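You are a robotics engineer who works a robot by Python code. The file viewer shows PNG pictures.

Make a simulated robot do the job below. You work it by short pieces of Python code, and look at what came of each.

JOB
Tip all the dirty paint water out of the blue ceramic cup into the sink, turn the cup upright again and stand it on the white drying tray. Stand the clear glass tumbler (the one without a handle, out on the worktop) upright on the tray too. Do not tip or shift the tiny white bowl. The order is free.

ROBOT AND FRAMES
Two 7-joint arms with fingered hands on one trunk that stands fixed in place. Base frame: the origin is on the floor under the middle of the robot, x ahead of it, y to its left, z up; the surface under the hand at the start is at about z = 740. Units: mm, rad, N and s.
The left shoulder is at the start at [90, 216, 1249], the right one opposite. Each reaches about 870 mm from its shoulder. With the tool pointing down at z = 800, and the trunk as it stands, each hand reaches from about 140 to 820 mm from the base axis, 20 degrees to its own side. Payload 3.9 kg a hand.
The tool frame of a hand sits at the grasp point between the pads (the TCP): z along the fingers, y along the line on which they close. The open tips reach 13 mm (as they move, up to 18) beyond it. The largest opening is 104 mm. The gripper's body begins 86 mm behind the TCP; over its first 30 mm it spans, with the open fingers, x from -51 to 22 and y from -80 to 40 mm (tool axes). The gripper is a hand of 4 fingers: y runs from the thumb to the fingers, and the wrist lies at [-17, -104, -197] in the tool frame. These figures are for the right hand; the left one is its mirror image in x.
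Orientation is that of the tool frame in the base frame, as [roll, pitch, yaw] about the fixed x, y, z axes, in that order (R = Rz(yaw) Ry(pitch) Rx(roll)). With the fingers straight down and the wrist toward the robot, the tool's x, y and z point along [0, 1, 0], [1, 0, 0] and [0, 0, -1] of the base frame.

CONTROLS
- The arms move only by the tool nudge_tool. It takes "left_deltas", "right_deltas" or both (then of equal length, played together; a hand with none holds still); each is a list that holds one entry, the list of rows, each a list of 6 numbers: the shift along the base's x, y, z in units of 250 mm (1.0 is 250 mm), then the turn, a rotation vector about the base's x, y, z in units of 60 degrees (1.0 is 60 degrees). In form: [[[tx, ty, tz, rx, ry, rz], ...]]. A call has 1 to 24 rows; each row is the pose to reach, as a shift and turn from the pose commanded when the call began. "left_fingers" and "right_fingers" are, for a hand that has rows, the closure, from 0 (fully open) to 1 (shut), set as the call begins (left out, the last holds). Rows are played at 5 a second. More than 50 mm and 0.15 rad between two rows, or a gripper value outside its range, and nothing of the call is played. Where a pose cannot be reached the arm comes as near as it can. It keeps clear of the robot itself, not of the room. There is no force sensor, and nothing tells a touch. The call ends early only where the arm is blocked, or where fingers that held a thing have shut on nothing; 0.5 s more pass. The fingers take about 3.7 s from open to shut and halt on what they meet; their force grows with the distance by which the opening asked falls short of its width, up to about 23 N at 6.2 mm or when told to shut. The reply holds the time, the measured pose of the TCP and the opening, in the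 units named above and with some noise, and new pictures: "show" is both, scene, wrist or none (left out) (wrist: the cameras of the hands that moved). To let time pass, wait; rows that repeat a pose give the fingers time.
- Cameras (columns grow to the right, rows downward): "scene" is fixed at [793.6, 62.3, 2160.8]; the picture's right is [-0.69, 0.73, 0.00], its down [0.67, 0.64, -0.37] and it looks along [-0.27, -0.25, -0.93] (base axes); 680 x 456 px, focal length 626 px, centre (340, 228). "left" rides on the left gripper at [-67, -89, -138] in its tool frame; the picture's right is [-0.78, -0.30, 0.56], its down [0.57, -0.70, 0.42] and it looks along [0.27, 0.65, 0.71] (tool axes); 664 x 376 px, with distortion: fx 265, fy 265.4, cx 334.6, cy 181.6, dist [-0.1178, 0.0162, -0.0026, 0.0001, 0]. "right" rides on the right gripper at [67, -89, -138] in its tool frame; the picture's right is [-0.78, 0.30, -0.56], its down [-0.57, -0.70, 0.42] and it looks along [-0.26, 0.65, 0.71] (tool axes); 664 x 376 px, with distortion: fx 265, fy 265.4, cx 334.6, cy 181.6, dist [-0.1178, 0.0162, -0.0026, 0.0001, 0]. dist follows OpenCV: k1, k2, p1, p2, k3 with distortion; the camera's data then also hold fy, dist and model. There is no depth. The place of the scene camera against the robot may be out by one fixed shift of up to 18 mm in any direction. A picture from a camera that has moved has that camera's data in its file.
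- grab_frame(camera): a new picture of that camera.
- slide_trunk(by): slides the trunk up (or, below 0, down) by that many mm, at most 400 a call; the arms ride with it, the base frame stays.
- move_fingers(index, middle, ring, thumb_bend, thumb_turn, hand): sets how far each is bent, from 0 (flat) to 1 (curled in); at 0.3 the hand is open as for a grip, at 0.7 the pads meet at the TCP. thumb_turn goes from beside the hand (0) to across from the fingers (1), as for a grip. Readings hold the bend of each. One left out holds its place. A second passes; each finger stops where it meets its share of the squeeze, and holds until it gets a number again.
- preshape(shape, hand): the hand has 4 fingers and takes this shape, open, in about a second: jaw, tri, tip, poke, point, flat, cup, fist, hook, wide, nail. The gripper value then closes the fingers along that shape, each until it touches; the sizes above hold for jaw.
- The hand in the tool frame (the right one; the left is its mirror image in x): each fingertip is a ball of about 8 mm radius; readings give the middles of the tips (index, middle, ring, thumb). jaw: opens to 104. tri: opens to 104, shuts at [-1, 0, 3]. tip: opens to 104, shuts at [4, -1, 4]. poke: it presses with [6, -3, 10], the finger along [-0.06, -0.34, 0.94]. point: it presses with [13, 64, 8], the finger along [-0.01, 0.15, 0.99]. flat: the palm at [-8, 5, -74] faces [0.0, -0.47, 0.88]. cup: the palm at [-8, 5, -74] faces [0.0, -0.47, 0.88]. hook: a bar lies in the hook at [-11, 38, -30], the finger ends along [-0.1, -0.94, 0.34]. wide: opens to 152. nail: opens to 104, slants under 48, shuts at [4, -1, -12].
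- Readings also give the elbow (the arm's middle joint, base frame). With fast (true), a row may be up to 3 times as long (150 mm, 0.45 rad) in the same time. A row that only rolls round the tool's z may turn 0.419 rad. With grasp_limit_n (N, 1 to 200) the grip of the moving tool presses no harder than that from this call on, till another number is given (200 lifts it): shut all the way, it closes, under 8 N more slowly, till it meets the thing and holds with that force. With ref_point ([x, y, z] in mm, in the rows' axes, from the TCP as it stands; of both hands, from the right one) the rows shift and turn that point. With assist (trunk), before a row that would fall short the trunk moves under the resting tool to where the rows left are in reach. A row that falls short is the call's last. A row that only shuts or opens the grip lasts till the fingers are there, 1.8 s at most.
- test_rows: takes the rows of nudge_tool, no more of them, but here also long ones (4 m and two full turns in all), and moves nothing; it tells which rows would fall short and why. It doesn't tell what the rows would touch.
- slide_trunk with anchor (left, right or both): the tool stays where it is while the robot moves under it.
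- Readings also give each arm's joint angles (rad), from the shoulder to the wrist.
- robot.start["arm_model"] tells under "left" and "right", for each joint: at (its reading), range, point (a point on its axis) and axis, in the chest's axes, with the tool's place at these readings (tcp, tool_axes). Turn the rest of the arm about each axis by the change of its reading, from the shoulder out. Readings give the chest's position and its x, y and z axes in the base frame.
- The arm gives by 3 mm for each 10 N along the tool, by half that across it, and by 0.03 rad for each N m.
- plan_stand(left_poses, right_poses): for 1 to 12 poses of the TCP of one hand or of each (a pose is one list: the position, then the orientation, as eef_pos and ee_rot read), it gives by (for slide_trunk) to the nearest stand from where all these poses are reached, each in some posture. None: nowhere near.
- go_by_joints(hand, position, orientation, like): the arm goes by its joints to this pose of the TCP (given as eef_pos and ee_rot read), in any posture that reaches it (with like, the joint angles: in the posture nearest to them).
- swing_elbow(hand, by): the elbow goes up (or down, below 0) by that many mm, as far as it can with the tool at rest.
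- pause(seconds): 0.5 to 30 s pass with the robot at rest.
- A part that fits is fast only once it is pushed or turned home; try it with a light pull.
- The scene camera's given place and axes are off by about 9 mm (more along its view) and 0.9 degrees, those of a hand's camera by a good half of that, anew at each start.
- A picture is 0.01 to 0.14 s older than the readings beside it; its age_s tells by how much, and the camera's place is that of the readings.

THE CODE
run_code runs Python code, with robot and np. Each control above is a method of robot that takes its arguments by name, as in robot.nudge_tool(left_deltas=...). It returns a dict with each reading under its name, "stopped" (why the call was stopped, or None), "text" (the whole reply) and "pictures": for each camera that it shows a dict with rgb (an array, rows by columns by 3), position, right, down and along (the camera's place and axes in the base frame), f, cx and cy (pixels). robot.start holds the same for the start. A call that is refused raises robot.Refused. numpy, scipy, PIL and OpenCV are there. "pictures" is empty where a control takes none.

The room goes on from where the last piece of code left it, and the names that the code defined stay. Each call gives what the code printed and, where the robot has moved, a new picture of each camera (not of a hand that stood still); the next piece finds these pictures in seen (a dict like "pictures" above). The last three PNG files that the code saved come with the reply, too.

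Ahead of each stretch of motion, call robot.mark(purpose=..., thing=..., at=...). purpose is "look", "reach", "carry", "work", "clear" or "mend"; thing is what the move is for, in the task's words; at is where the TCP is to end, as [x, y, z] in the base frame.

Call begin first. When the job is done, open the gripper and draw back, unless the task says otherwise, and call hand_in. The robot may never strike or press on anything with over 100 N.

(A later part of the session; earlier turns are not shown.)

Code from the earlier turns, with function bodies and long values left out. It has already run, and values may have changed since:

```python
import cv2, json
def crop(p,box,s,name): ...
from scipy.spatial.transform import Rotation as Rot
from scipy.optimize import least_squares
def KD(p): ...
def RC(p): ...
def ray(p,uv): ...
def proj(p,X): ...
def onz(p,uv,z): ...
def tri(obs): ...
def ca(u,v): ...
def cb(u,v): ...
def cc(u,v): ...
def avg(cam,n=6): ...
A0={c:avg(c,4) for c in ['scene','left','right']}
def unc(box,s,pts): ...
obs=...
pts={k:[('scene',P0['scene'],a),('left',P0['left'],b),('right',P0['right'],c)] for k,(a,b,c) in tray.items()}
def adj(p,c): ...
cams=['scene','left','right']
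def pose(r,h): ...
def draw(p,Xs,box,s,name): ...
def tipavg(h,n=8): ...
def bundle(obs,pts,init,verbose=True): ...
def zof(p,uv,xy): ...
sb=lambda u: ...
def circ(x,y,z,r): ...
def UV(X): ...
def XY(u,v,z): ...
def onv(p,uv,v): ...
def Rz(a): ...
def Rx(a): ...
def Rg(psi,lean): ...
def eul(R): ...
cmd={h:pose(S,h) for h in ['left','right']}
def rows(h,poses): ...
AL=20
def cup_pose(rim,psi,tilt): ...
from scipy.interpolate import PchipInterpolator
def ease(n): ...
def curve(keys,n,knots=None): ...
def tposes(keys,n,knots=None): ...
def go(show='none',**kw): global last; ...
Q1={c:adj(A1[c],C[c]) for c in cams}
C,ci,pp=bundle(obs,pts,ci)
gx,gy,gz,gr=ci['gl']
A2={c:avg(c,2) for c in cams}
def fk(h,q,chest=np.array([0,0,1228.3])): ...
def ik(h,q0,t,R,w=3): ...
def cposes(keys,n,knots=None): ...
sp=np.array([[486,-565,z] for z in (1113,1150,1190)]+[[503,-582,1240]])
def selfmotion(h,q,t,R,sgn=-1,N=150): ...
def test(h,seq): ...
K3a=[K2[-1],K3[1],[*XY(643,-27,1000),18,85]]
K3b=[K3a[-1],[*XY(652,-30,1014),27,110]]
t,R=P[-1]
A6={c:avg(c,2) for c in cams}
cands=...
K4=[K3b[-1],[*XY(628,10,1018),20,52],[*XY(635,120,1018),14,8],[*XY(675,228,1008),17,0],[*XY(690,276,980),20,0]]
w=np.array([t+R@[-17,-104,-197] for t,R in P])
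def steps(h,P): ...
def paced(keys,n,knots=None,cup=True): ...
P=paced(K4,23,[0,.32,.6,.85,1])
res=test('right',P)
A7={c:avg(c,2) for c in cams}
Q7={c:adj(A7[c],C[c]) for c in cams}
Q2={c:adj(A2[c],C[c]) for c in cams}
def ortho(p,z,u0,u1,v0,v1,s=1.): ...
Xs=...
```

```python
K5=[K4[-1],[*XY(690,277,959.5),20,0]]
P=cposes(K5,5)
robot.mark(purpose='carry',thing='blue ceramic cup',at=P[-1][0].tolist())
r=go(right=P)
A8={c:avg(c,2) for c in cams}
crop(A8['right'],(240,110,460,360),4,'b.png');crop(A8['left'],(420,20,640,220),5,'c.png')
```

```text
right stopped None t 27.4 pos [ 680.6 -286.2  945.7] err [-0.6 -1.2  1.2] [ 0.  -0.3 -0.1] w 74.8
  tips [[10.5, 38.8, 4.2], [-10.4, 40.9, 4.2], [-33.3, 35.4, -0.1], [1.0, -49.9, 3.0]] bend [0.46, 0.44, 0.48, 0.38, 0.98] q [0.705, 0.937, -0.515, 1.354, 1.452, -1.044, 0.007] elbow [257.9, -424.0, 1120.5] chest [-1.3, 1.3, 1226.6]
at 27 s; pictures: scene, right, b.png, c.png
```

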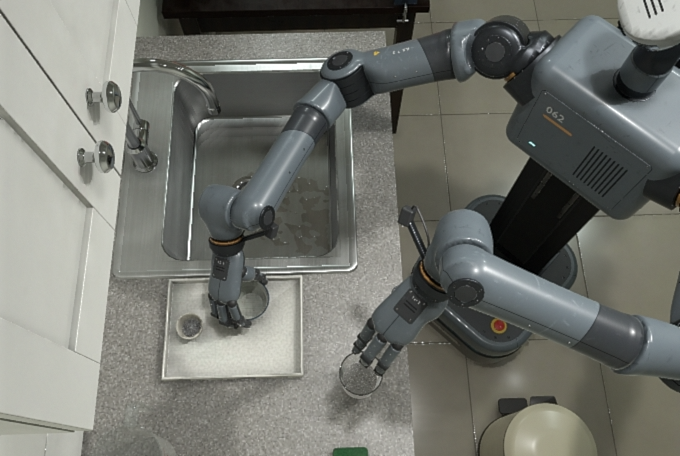

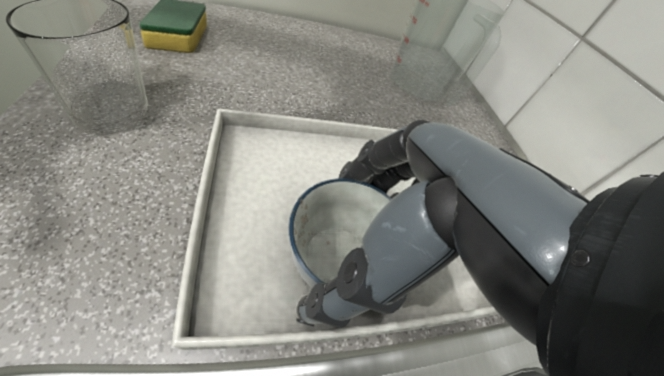

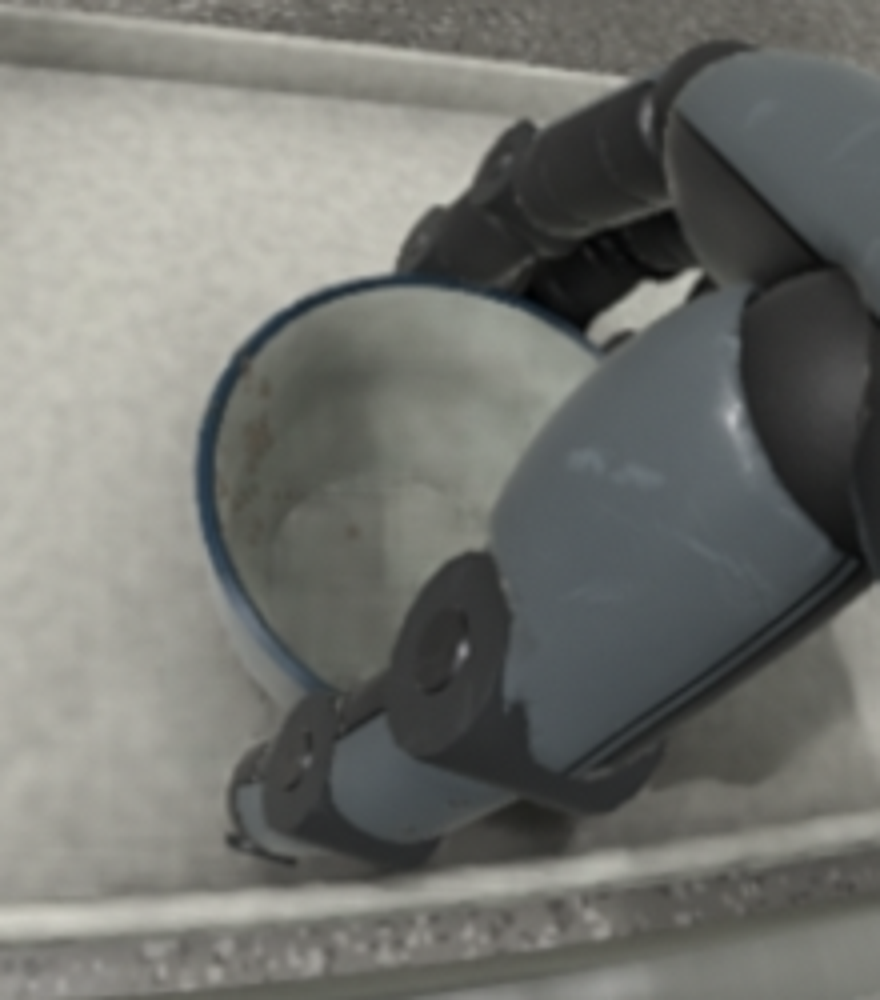

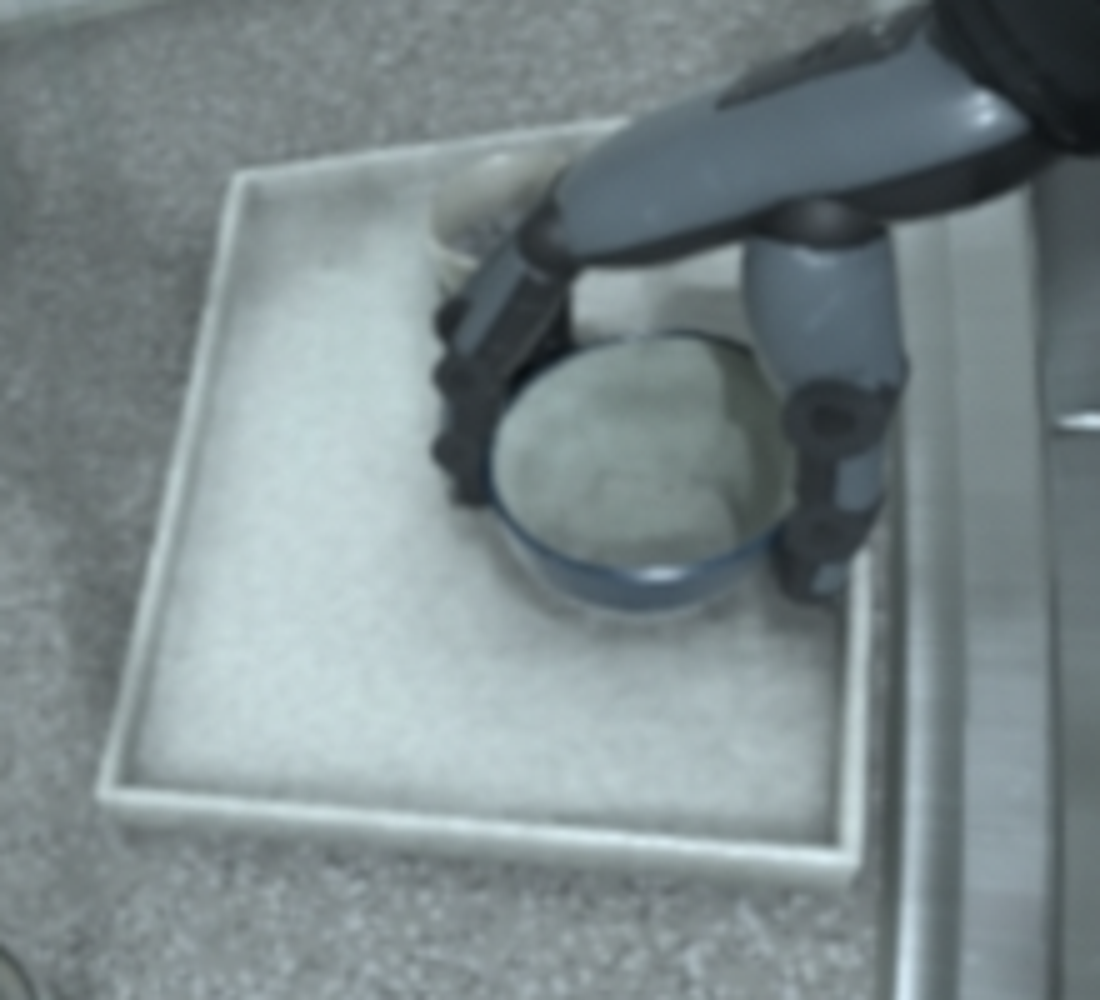

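```python
tp=cmd['right'][0].copy();park=np.array([465,-350,1050.])
robot.mark(purpose='clear',thing='blue ceramic cup',at=park.tolist())
r=go(right=[cmd['right']],right_fingers=0.0)
obs['gl'].append(('right',A7['right'],unc((15,5),6,[(71,248),(110,182),(240,115),(460,78),(610,93),(690,128),(720,190),(660,265),(540,313),(340,349),(210,348)])))
pts['near_out'].append(('right',A7['right'],unc((195,110),12,(320,180))))
pts['near_sink'].append(('right',A7['right'],unc((165,310),12,(245,405))))
C,ci,pp=bundle(obs,pts,ci)
gx,gy,gz,gr=ci['gl']
for psi,al in [(0,40),(0,45),(-10,45),(10,45)]:
    tg=np.array([gx,gy,gz-26])-3*Rz(psi)@[0,1,0]
    KL=[[*cmd['left'][0],0,0],[*(tg+[-8,6,110]),psi*.8,-al*.8],[*(tg+[0,4,68]),psi,-al]]
    Rl=Rg(psi,-al);tl=XY(645,367,tg[2]+3)
    seq=tposes(KL,16)+[(tg,Rl),(tg+[0,0,45],Rl),((tg+tl)/2+[0,0,45],Rl),(tl+[0,0,40],Rl),(tl,Rl),(tl+[0,15,70],Rl)]
    print(psi,al,test('left',seq))
crop(avg('left',2),(420,20,640,220),5,'c.png')
```

```text
right stopped None t 29.0 pos [ 681.3 -285.9  945.1] err [ 0.1 -0.9  0.6] [ 0.1 -0.  -0.1] w 95.8
  tips [[12.3, 58.3, 2.5], [-11.1, 59.6, 4.5], [-34.9, 59.9, 0.7], [1.1, -59.9, 0.0]] bend [0.3, 0.3, 0.3, 0.36, 0.97] q [0.705, 0.937, -0.517, 1.351, 1.452, -1.044, 0.007] elbow [257.9, -424.0, 1120.5] chest [0.1, -1.9, 1227.7]
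cost 31.537028508299578 169
scene [-8.67, -1.51, 16.72, -0.38, 0.33, 0.17] [5.  6.  2.7 0.3 0.2 0.1]
left [-0.39, 5.76, -2.31, -0.43, -0.31, 0.49] [1.1 1.  1.5 0.2 0.2 0.1]
right [-0.22, -2.88, -4.44, 0.4, -0.35, 0.48] [0.6 0.7 1.4 0.1 0.1 0.1]
cup [489.88, -133.28, 957.87, 40.53] [1.  0.6 1.2 0.1]
gl [641.67, -33.98, 1002.75, 38.81] [0.9 0.6 1.  0.2]
near_sink [572.98, -256.45, 930.91] [1.  0.7 1.2]
far_sink [759.78, -443.62, 930.78] [1.5 1.2 1.2]
far_out [899.17, -306.15, 930.92] [1.7 1.2 1.2]
near_out [710.4, -119.04, 930.93] [1.  0.9 1.2]
bowl [796.79, -343.48, 940.39] [1.6 1.1 1.9]
drain [472.43, -551.14, 737.06] [1.9 2.2 5.4]
0 40 every row is in reach
0 45 every row is in reach
-10 45 every row is in reach
10 45 every row is in reach
at 31 s; pictures: scene, right, c.png
```

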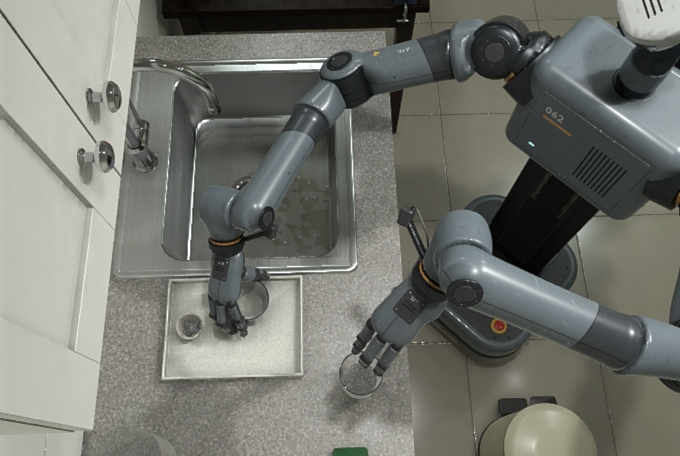

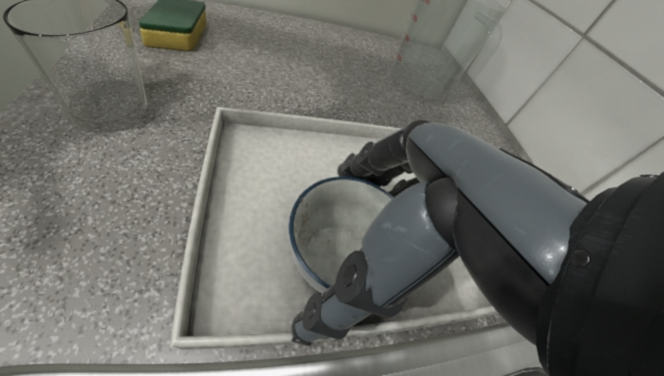

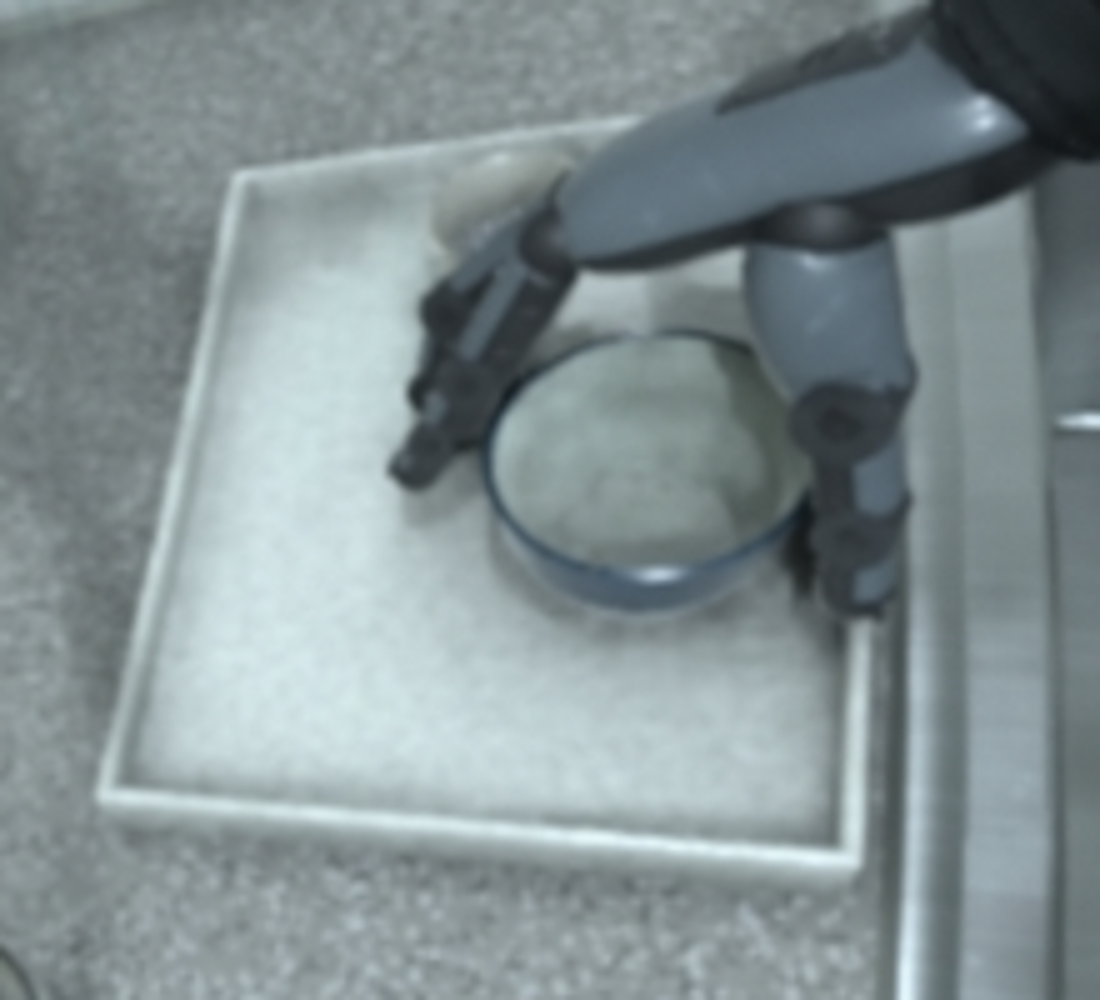

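```python
KR=[[*tp,20,AL],[*(tp+[0,0,42]),20,AL],[*(tp+[-45,-8,88]),15,AL],[*park,0,AL]]
P=tposes(KR,13);print(steps('right',P))
w=np.array([t+R@[-17,-104,-197] for t,R in P]);print('wrist-tap',np.linalg.norm(w[:,None]-sp,axis=2).min())
res=test('right',P);print(res);assert res.startswith('every')
robot.mark(purpose='clear',thing='blue ceramic cup',at=park.tolist())
r=go(right=P)
psi,al=0,42
tg=np.array([gx,gy,gz-26])-3*Rz(psi)@[0,1,0]
preg=tg+[0,8,68]
KL=[[*cmd['left'][0],0,0],[*(tg+[-10,12,112]),0,-al*.8],[*preg,psi,-al]]
P=tposes(KL,11);print(steps('left',P))
robot.mark(purpose='reach',thing='clear glass tumbler',at=tg.tolist())
r=go(left=P)
A9={c:avg(c,2) for c in cams};Q9={c:adj(A9[c],C[c]) for c in cams}
draw(Q9['left'],[circ(gx,gy,911,35)[::2],circ(gx,gy,gz,gr)[::2]],(200,130,450,360),4,'a.png')
crop(A9['scene'],(140,240,420,420),4,'b.png')
```

```text
(np.float64(35.02679209210162), 0.051017728967520985)
wrist-tap 158.77160288377246
every row is in reach
right stopped None t 36.5 pos [ 465.3 -351.  1050. ] err [ 0.3 -1.  -0. ] [ 0.2  0.  -0.3] w 95.9
  tips [[12.3, 58.3, 2.5], [-11.1, 59.6, 4.5], [-34.9, 59.9, 0.7], [1.1, -59.9, 0.0]] bend [0.3, 0.3, 0.3, 0.36, 0.97] q [-0.487, 1.321, 0.515, 2.307, 1.419, -1.009, 0.604] elbow [22.5, -504.9, 1173.9] chest [0.1, -2.0, 1228.0]
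(np.float64(21.72731547246839), 0.11174484127585393)
left stopped None t 39.1 pos [ 641.6  -27.9 1044.1] err [-0.1  1.1 -0.6] [ 0.3 -0.  -0. ] w 103.7
  tips [[-12.6, 59.0, 1.9], [11.2, 60.7, 3.6], [34.7, 60.1, -0.3], [0.8, -60.4, 1.2]] bend [0.3, 0.3, 0.3, 0.3, 0.98] q [1.056, 0.866, -0.948, 1.522, -1.902, 0.707, -2.058] elbow [321.6, 380.6, 1172.2] chest [0.1, -2.0, 1228.0]
at 41 s; pictures: scene, right, left, a.png, b.png
```

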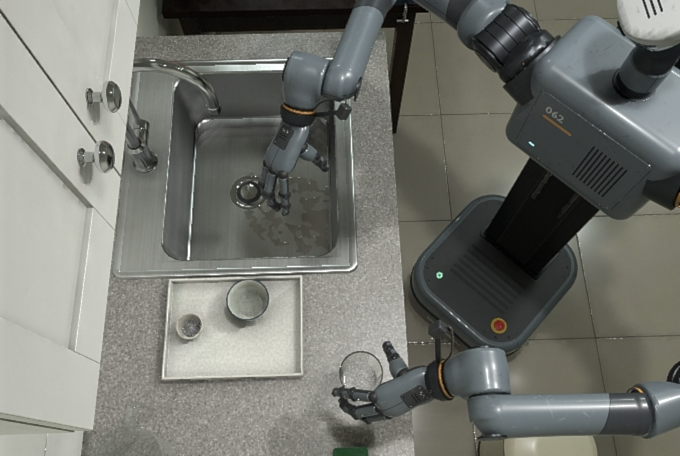

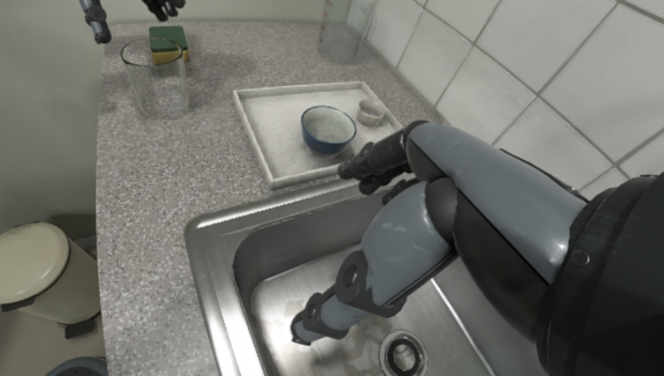

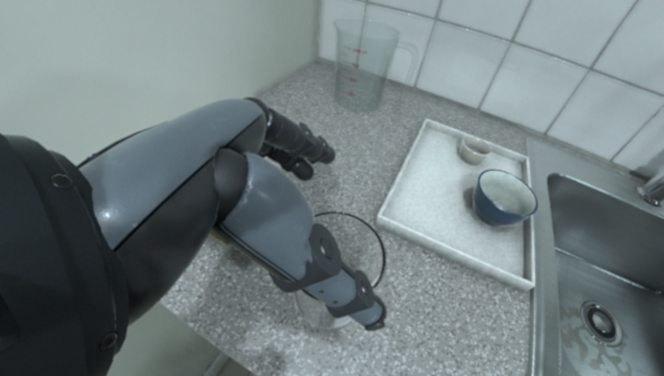

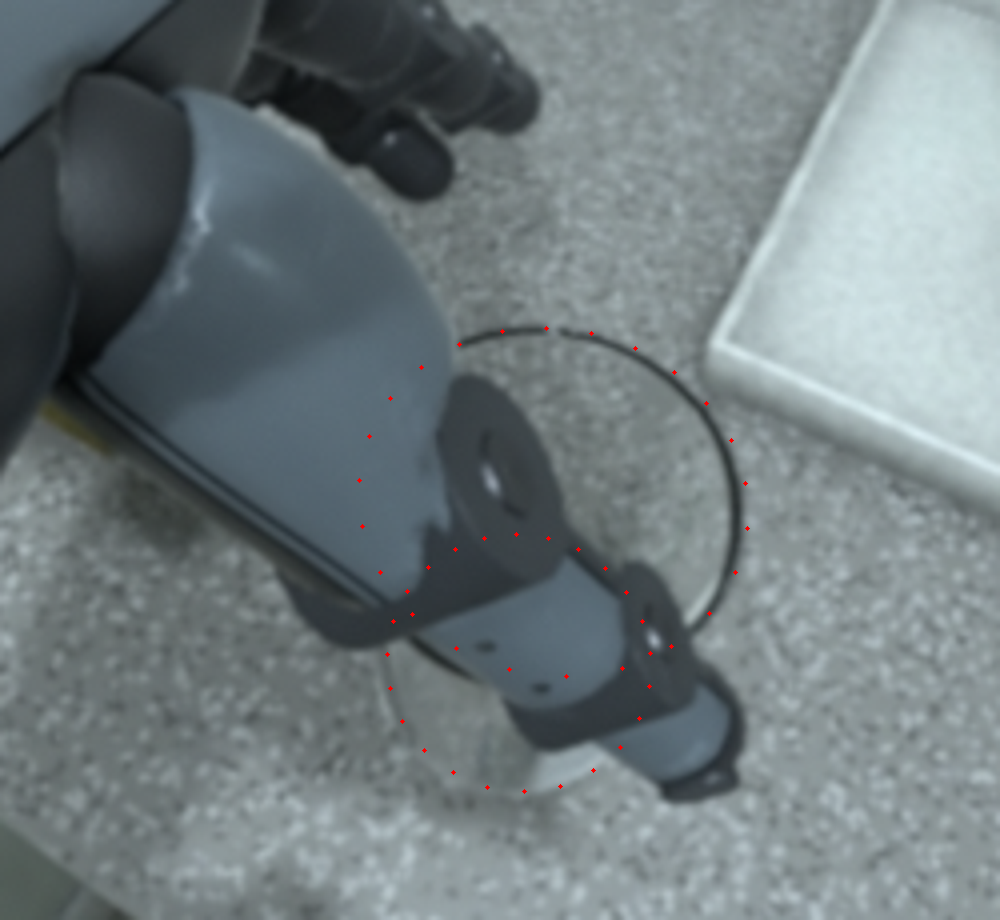

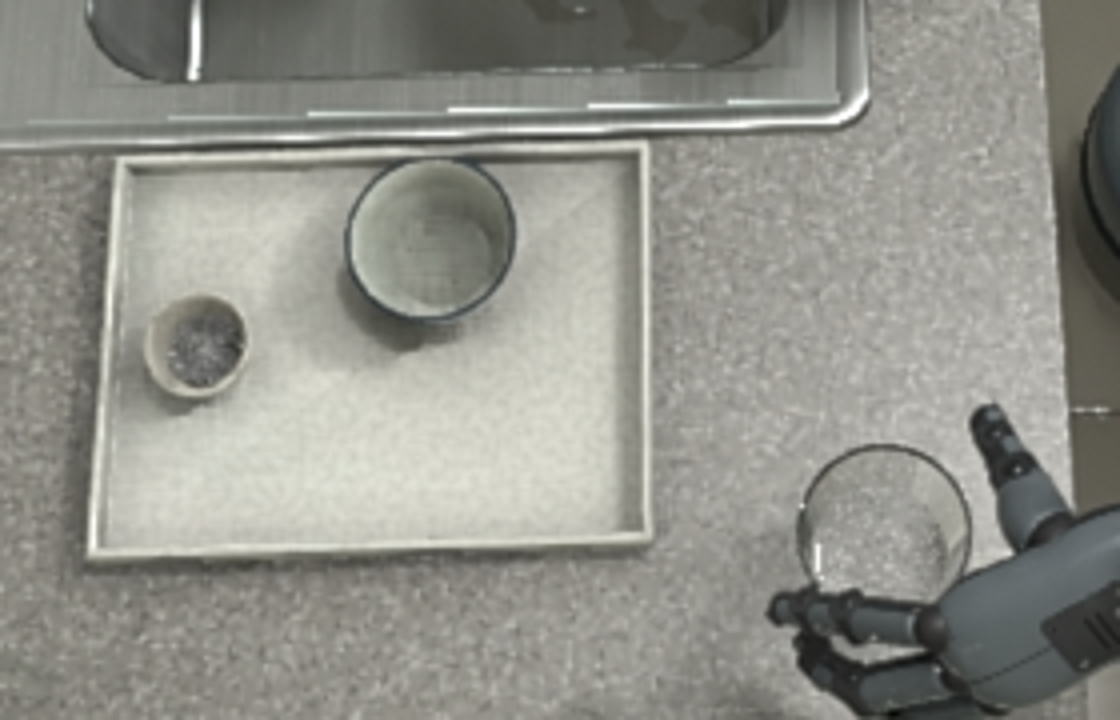

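```python
tg=tg+[0.5,1,0]
P=tposes([[*preg,0,-al],[*(tg+[0,3,35]),0,-al],[*tg,0,-al]],7)
robot.mark(purpose='reach',thing='clear glass tumbler',at=tg.tolist())
r=go(left=P,show='both');B0=r['pictures']
assert not r['stopped'] and np.linalg.norm(pose(r,'left')[0]-tg)<3 and r['left_gripper_width']>100
r=go(left=[cmd['left']],left_fingers=1.0,grasp_limit_n=16)
tg_meas=pose(r,'left')[0]
B1={c:avg(c,2) for c in cams}
crop(B0['left'],(200,110,450,360),3,'a.png');crop(B1['left'],(200,110,450,360),3,'b.png');crop(B1['right'],(70,0,240,140),6,'c.png')
```

```text
left stopped None t 42.6 pos [641.8 -33.7 976.3] err [-0.4  2.3 -0.4] [ 0.3 -0.  -0. ] w 103.7
  tips [[-12.6, 59.0, 1.9], [11.2, 60.7, 3.6], [34.7, 60.1, -0.3], [0.8, -60.4, 1.2]] bend [0.3, 0.3, 0.3, 0.3, 0.98] q [0.983, 0.798, -1.005, 1.454, -1.972, 0.595, -2.072] elbow [316.5, 372.7, 1140.1] chest [0.0, -1.9, 1228.0]
left stopped None t 45.0 pos [641.7 -33.9 976.2] err [-0.5  2.1 -0.5] [ 0.3  0.1 -0. ] w 70.0
  tips [[-10.8, 40.8, 3.9], [11.3, 41.8, 3.7], [32.7, 35.8, -0.9], [-0.1, -43.4, 2.8]] bend [0.44, 0.44, 0.48, 0.43, 0.99] q [0.984, 0.798, -1.007, 1.452, -1.972, 0.597, -2.072] elbow [318.3, 370.5, 1143.0] chest [0.0, -2.0, 1228.0]
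at 47 s; pictures: scene, left, a.png, b.png, c.png
```

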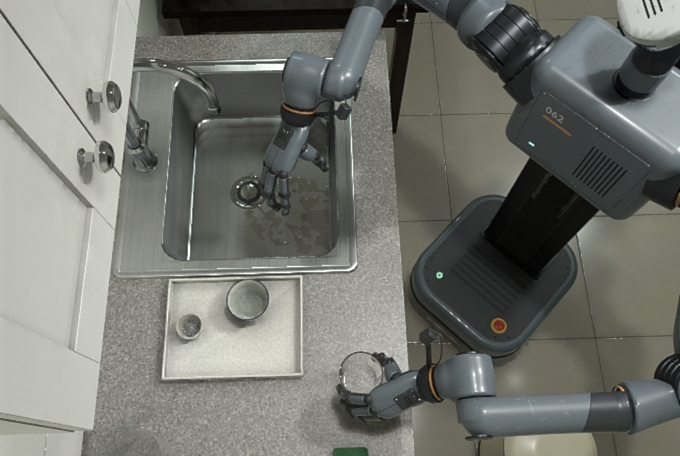

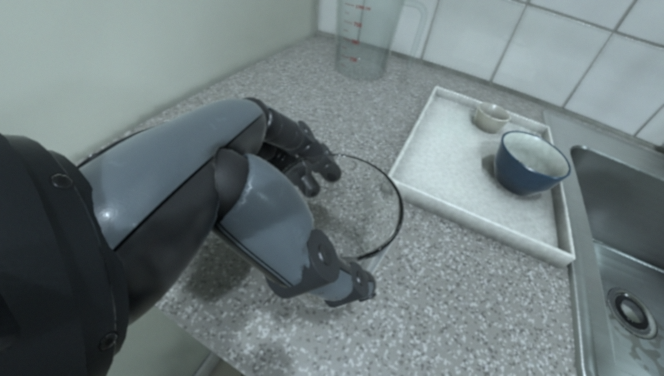

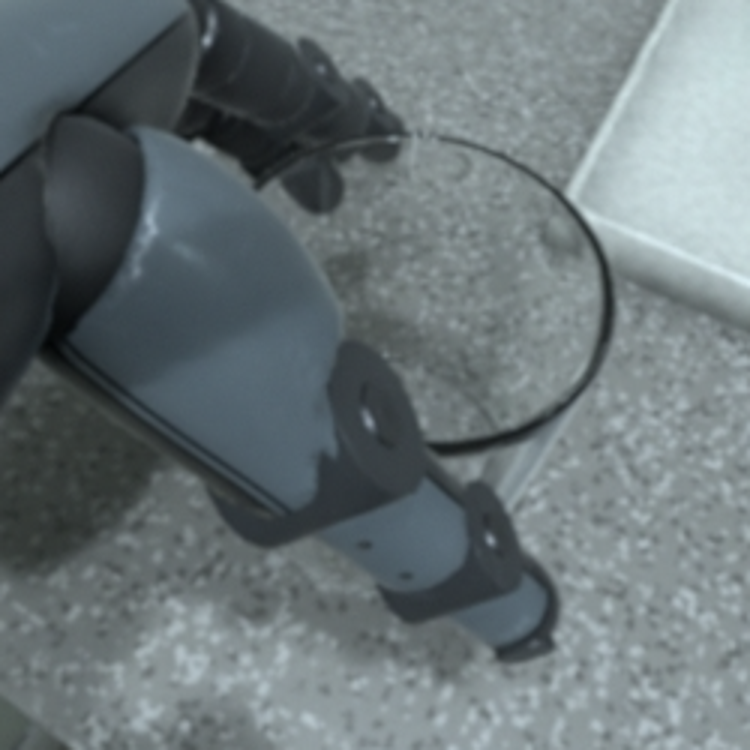

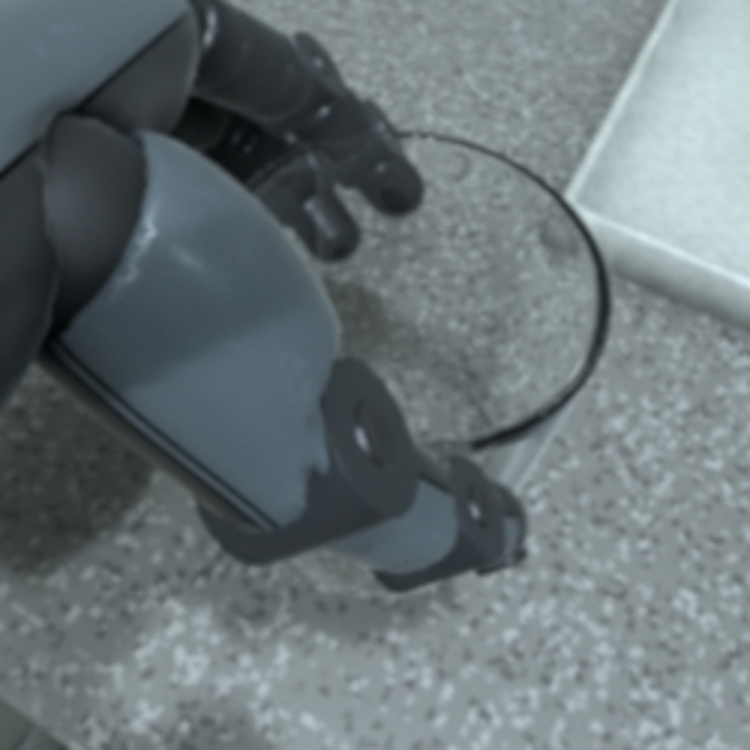

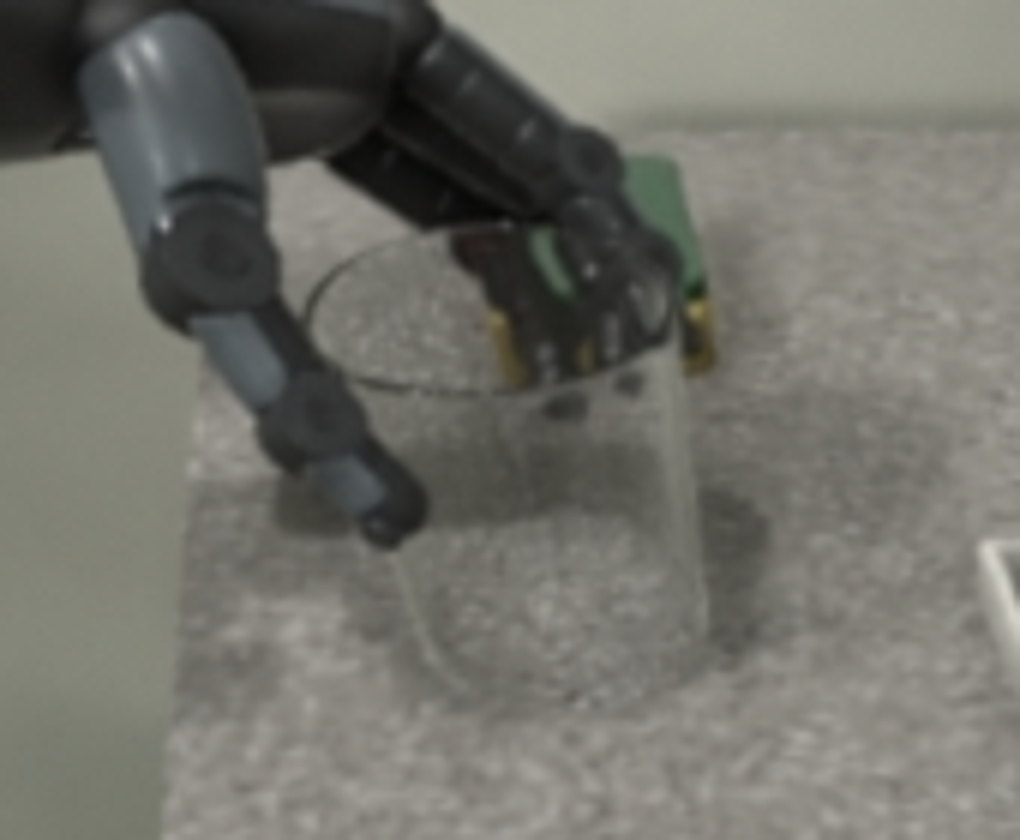

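```python
cupT=onz(Q9['scene'],unc((140,240),4,(432,238)),961);print('cup',UV(cupT),'corner',UV(pp['near_out']))
tl=XY(642,366,tg[2]+3)+[0,-3,0]
KC=[[*tg,0,-al],[*(tg+[0,0,30]),0,-al],[*(tg*.78+tl*.22+[0,0,50]),0,-al],[*(tg*.15+tl*.85+[0,0,46]),0,-al],[*(tl+[0,0,25]),0,-al]]
P=tposes(KC,15);print(steps('left',P))
res=test('left',P+[(tl,P[-1][1])]);print(res);assert res.startswith('every')
robot.mark(purpose='carry',thing='clear glass tumbler',at=tl.tolist())
r=go(left=P)
B2={c:avg(c,1) for c in cams}
crop(B2['left'],(200,110,450,360),3,'a.png');crop(B2['scene'],(140,240,420,420),4,'b.png');crop(B2['right'],(200,20,400,200),5,'c.png')
```

```text
cup [689.6 276.8 961. ] corner [586.5 418.2 930.9]
(np.float64(23.82479503816153), 0.0)
every row is in reach
left stopped None t 52.3 pos [ 713.5 -197.  1004.6] err [ 0.7  1.2 -0.1] [ 0.1 -0.1 -0.2] w 68.6
  tips [[-9.9, 40.6, 4.5], [11.3, 41.8, 3.7], [33.5, 34.8, -0.2], [-0.5, -45.3, 2.4]] bend [0.45, 0.44, 0.49, 0.43, 0.99] q [1.285, 0.22, -1.012, 0.733, -1.922, 0.586, -2.218] elbow [370.4, 191.6, 1165.8] chest [0.4, -2.1, 1228.0]
at 53 s; pictures: scene, left, a.png, b.png, c.png
```

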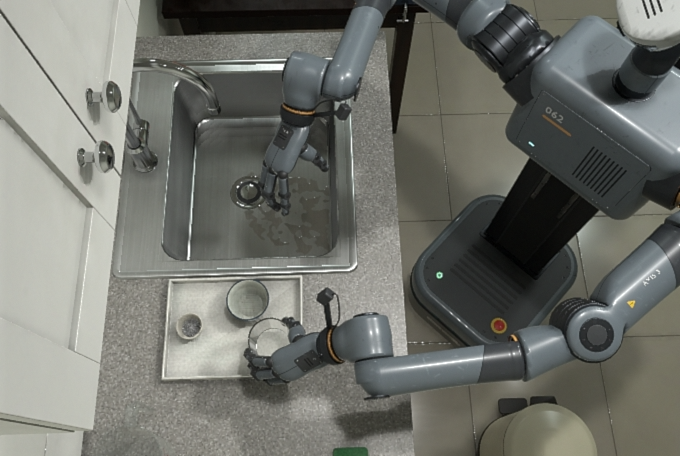

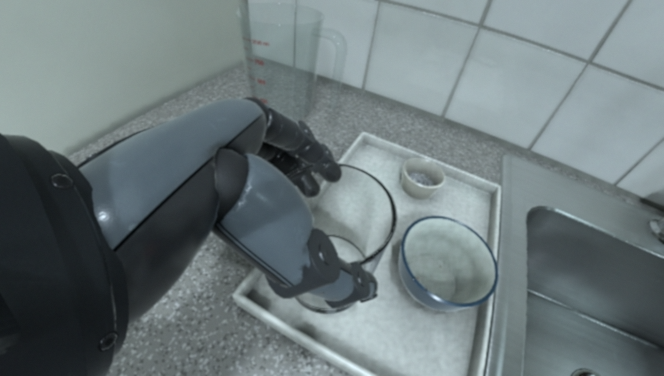

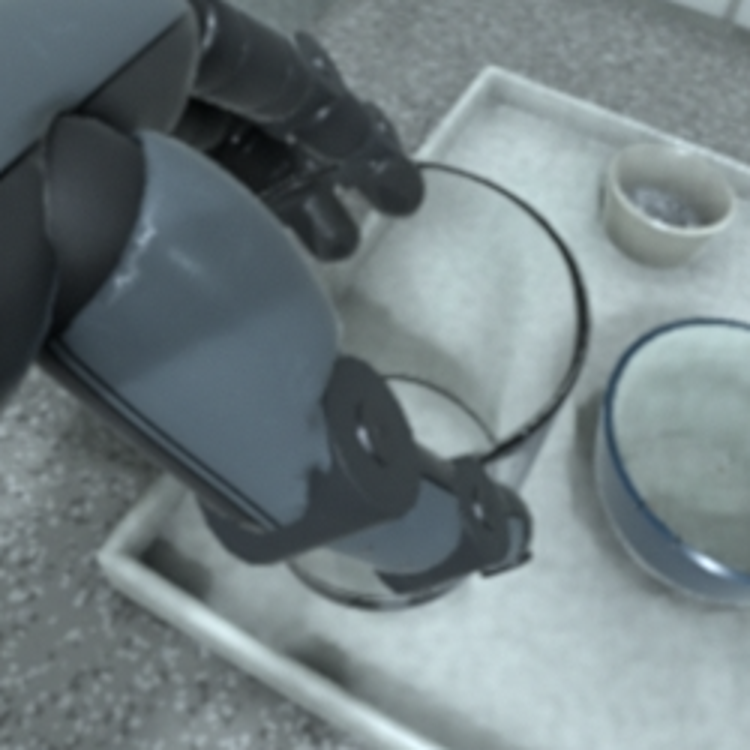

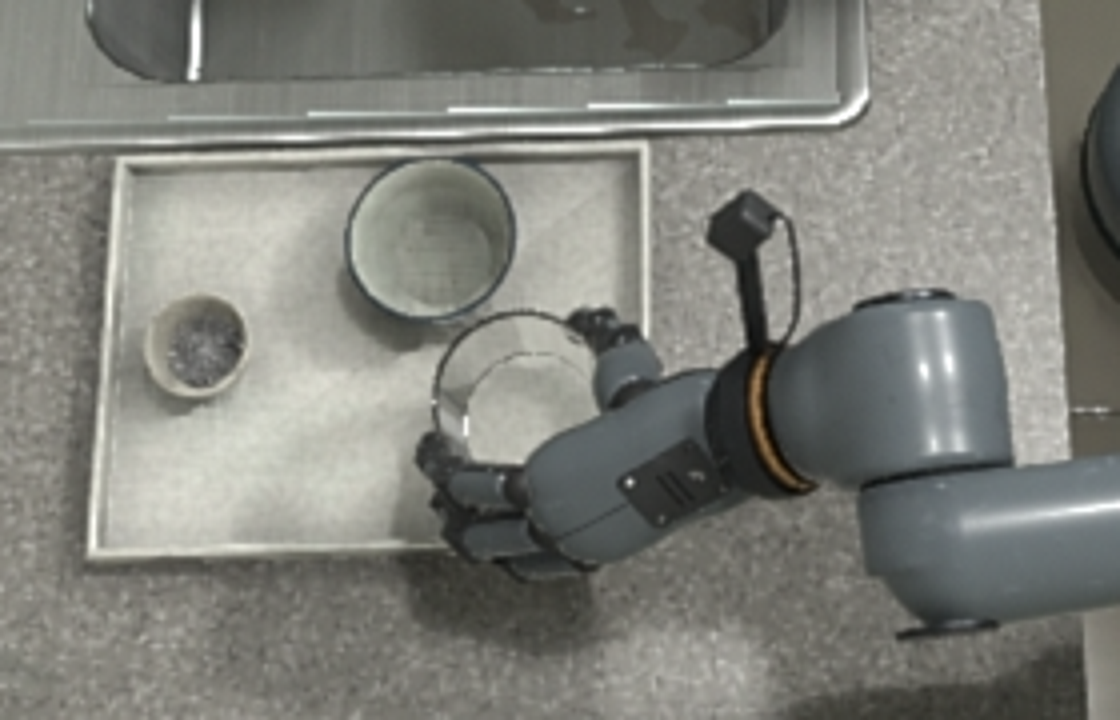

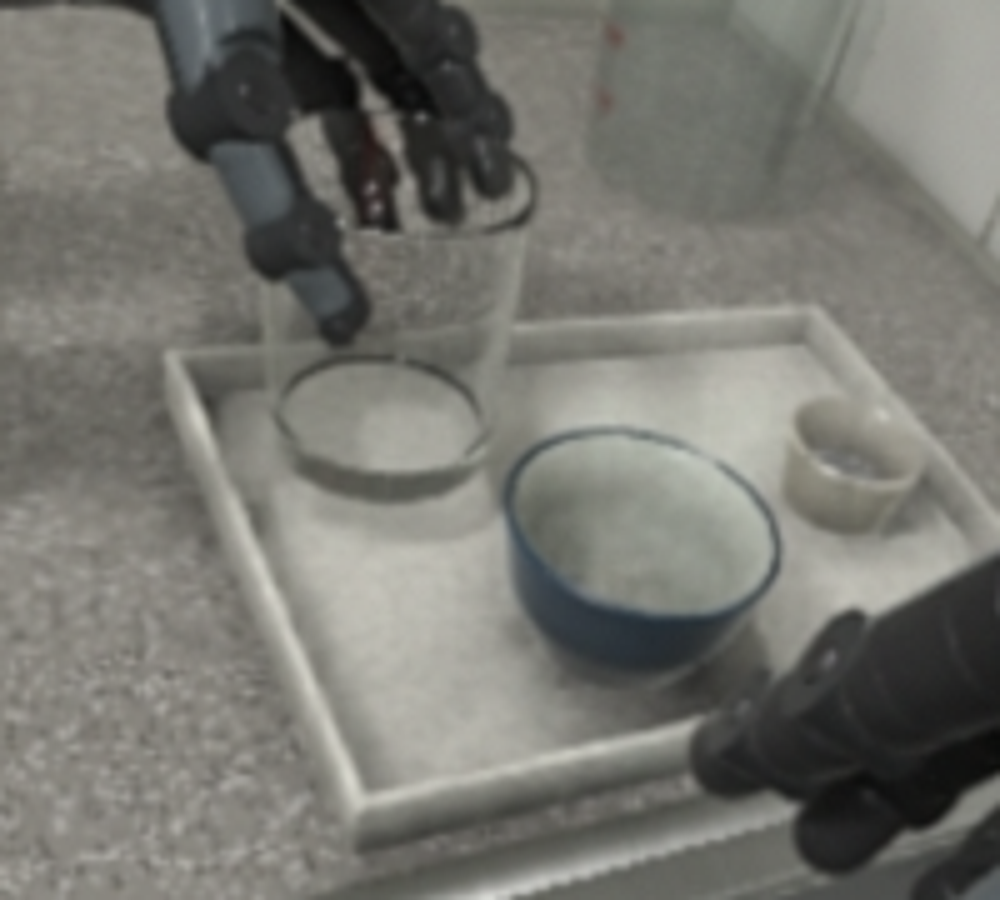

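```python
QB={c:adj(B2[c],C[c]) for c in cams}
def fitc(ob,x0,rad=None,free=True):
    def f(x):
        n=np.array([x[3],x[4],1.]) if free else np.array([0,0,1.]);n/=np.linalg.norm(n);r=[]
        for p,uv in ob:
            d=ray(p,uv);X=p['position']+d*(((x[:3]-p['position'])@n)/(d@n))[:,None]
            r+=list((np.linalg.norm(X-x[:3],axis=1)-(rad or x[5]))*min(1,p['f']/np.linalg.norm(x[:3]-p['position'])))
        return np.r_[r,.01*(x[3:]-x0[3:])]
    s=least_squares(f,np.array(x0,float));return s.x[:3],np.degrees(s.x[3:5]),s.x[5],s.cost
rimL=unc((200,110),3,[(430,164),(490,186),(545,228),(576,280),(583,330),(568,385),(530,432),(490,456),(275,201),(320,178)])
rimS=unc((140,240),4,[(435,400),(447,358),(478,325),(525,312),(565,321)])
rimR=unc((200,20),5,[(533,185),(520,222),(470,233),(400,231),(350,222),(300,113)])
print('rim',fitc([(QB['left'],rimL),(QB['scene'],rimS),(QB['right'],rimR)],[713,-195,1025,0,0,39],38.8))
print('rimL',fitc([(QB['left'],rimL)],[713,-195,1025,0,0,39],38.8,False))
rimL1=unc((200,110),3,[(410,132),(480,148),(550,190),(592,250),(603,310),(588,370),(545,418),(480,444),(262,181),(300,156)])
print('rimL at grasp',fitc([(adj(B1['left'],C['left']),rimL1)],[641,-34,1002,0,0,39],38.8,False))
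baseL=unc((200,110),3,[(390,377),(440,392),(475,416),(495,443)])
baseS=unc((140,240),4,[(466,420),(476,383),(500,360),(535,353),(570,361)])
baseR=unc((200,20),5,[(278,410),(300,372),(360,357),(430,368),(475,398),(486,430),(450,468),(390,474),(330,462)])
print('inner base',fitc([(QB['left'],baseL),(QB['scene'],baseS),(QB['right'],baseR)],[713,-195,940,0,0,32],None,False))
botL=unc((200,110),3,[(295,570),(330,597),(380,608),(430,600)]);botR=unc((200,20),5,[(300,475),(340,495),(390,501),(440,495),(475,472)])
print('bottom',fitc([(QB['left'],botL),(QB['right'],botR)],[713,-195,935,0,0,32],32,False))
B3={c:avg(c,1) for c in ['left','right']}
crop(B3['left'],(200,110,450,360),3,'a.png');crop(B3['right'],(200,20,400,200),5,'c.png')
```

```text
rim (array([ 711.9, -192.4, 1023.1]), array([1.3, 2.2]), np.float64(39.0), np.float64(6.655437659364961))
rimL (array([ 713.9, -194.9, 1020.6]), array([0., 0.]), np.float64(39.0), np.float64(4.278041154810873))
rimL at grasp (array([ 640.6,  -31.8, 1005.6]), array([0., 0.]), np.float64(39.0), np.float64(3.3044794170480687))
inner base (array([ 710. , -197.8,  942. ]), array([0., 0.]), np.float64(32.09276755089402), np.float64(1.974378209354892))
bottom (array([ 708.9, -195.8,  931.5]), array([0., 0.]), np.float64(32.0), np.float64(1.6648150470695746))
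at 55 s; pictures: a.png, c.png
```

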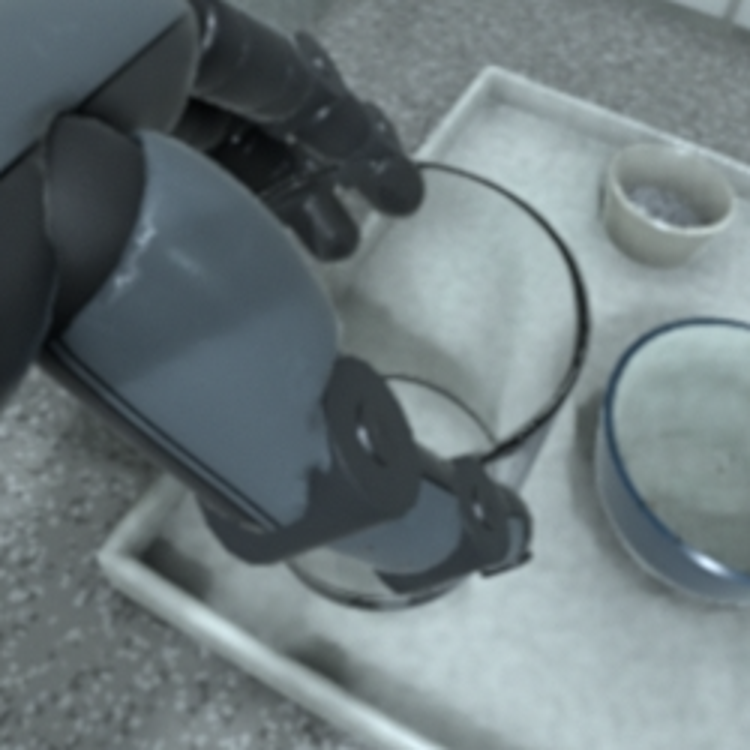

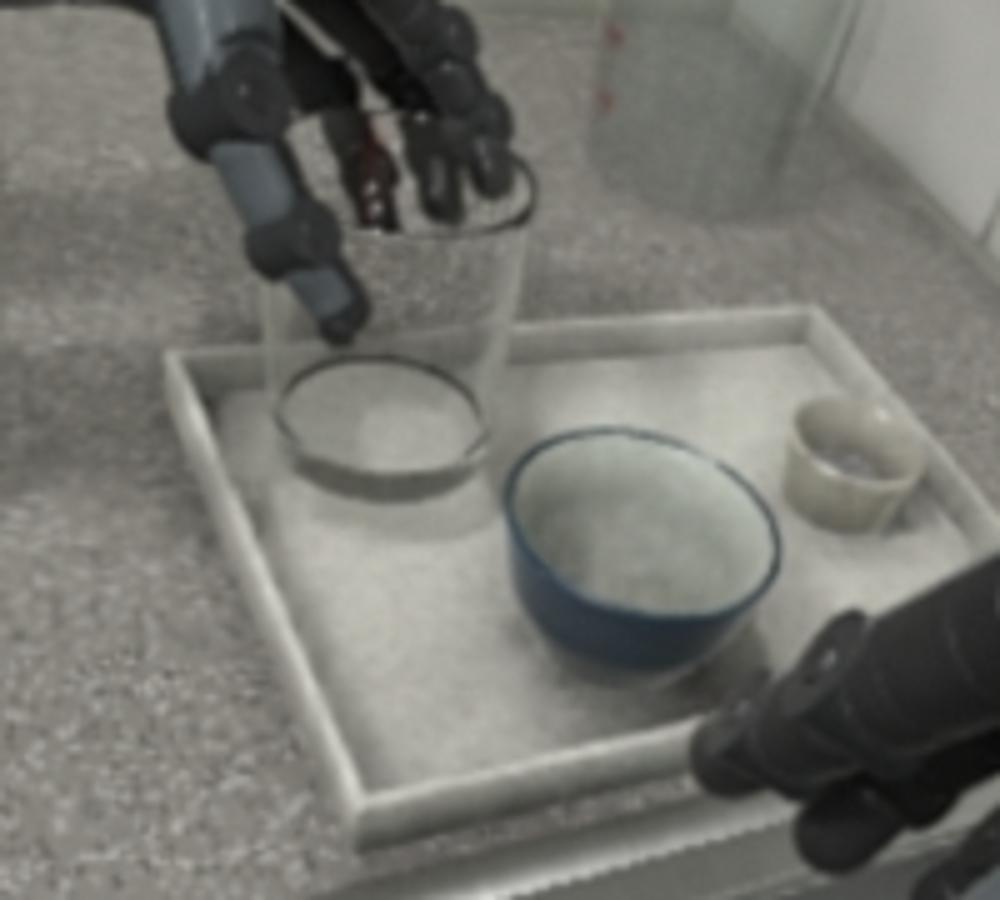

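```python
t0,R0=cmd['left'];d=np.array([0,-2,-17.5]);rv=np.radians([2.0,-1.3,0])
P=[(t0+s*d,Rot.from_rotvec(min(1,1.3*s)*rv).as_matrix()@R0) for s in ease(5)]
robot.mark(purpose='carry',thing='clear glass tumbler',at=P[-1][0].tolist())
r=go(left=P)
B4={c:avg(c,1) for c in cams};Q4={c:adj(B4[c],C[c]) for c in cams}
Xs=[circ(711.5,-195,1006,38.8)[::2],circ(711.5,-195,914,32)[::2]]
draw(Q4['left'],Xs,(200,110,450,360),3,'a.png');draw(Q4['right'],Xs,(200,20,400,200),5,'c.png')
```

```text
left stopped None t 56.9 pos [ 713.  -199.3  990.7] err [0.2 0.9 3.5] [-0.1 -0.3 -0.1] w 69.1
  tips [[-10.6, 41.1, 2.9], [11.3, 41.8, 3.7], [33.5, 34.8, -0.2], [-0.5, -45.3, 2.4]] bend [0.45, 0.44, 0.49, 0.43, 0.98] q [1.285, 0.199, -1.04, 0.709, -1.955, 0.562, -2.21] elbow [368.6, 186.0, 1161.0] chest [-0.4, -2.3, 1228.1]
at 58 s; pictures: scene, left, a.png, c.png
```

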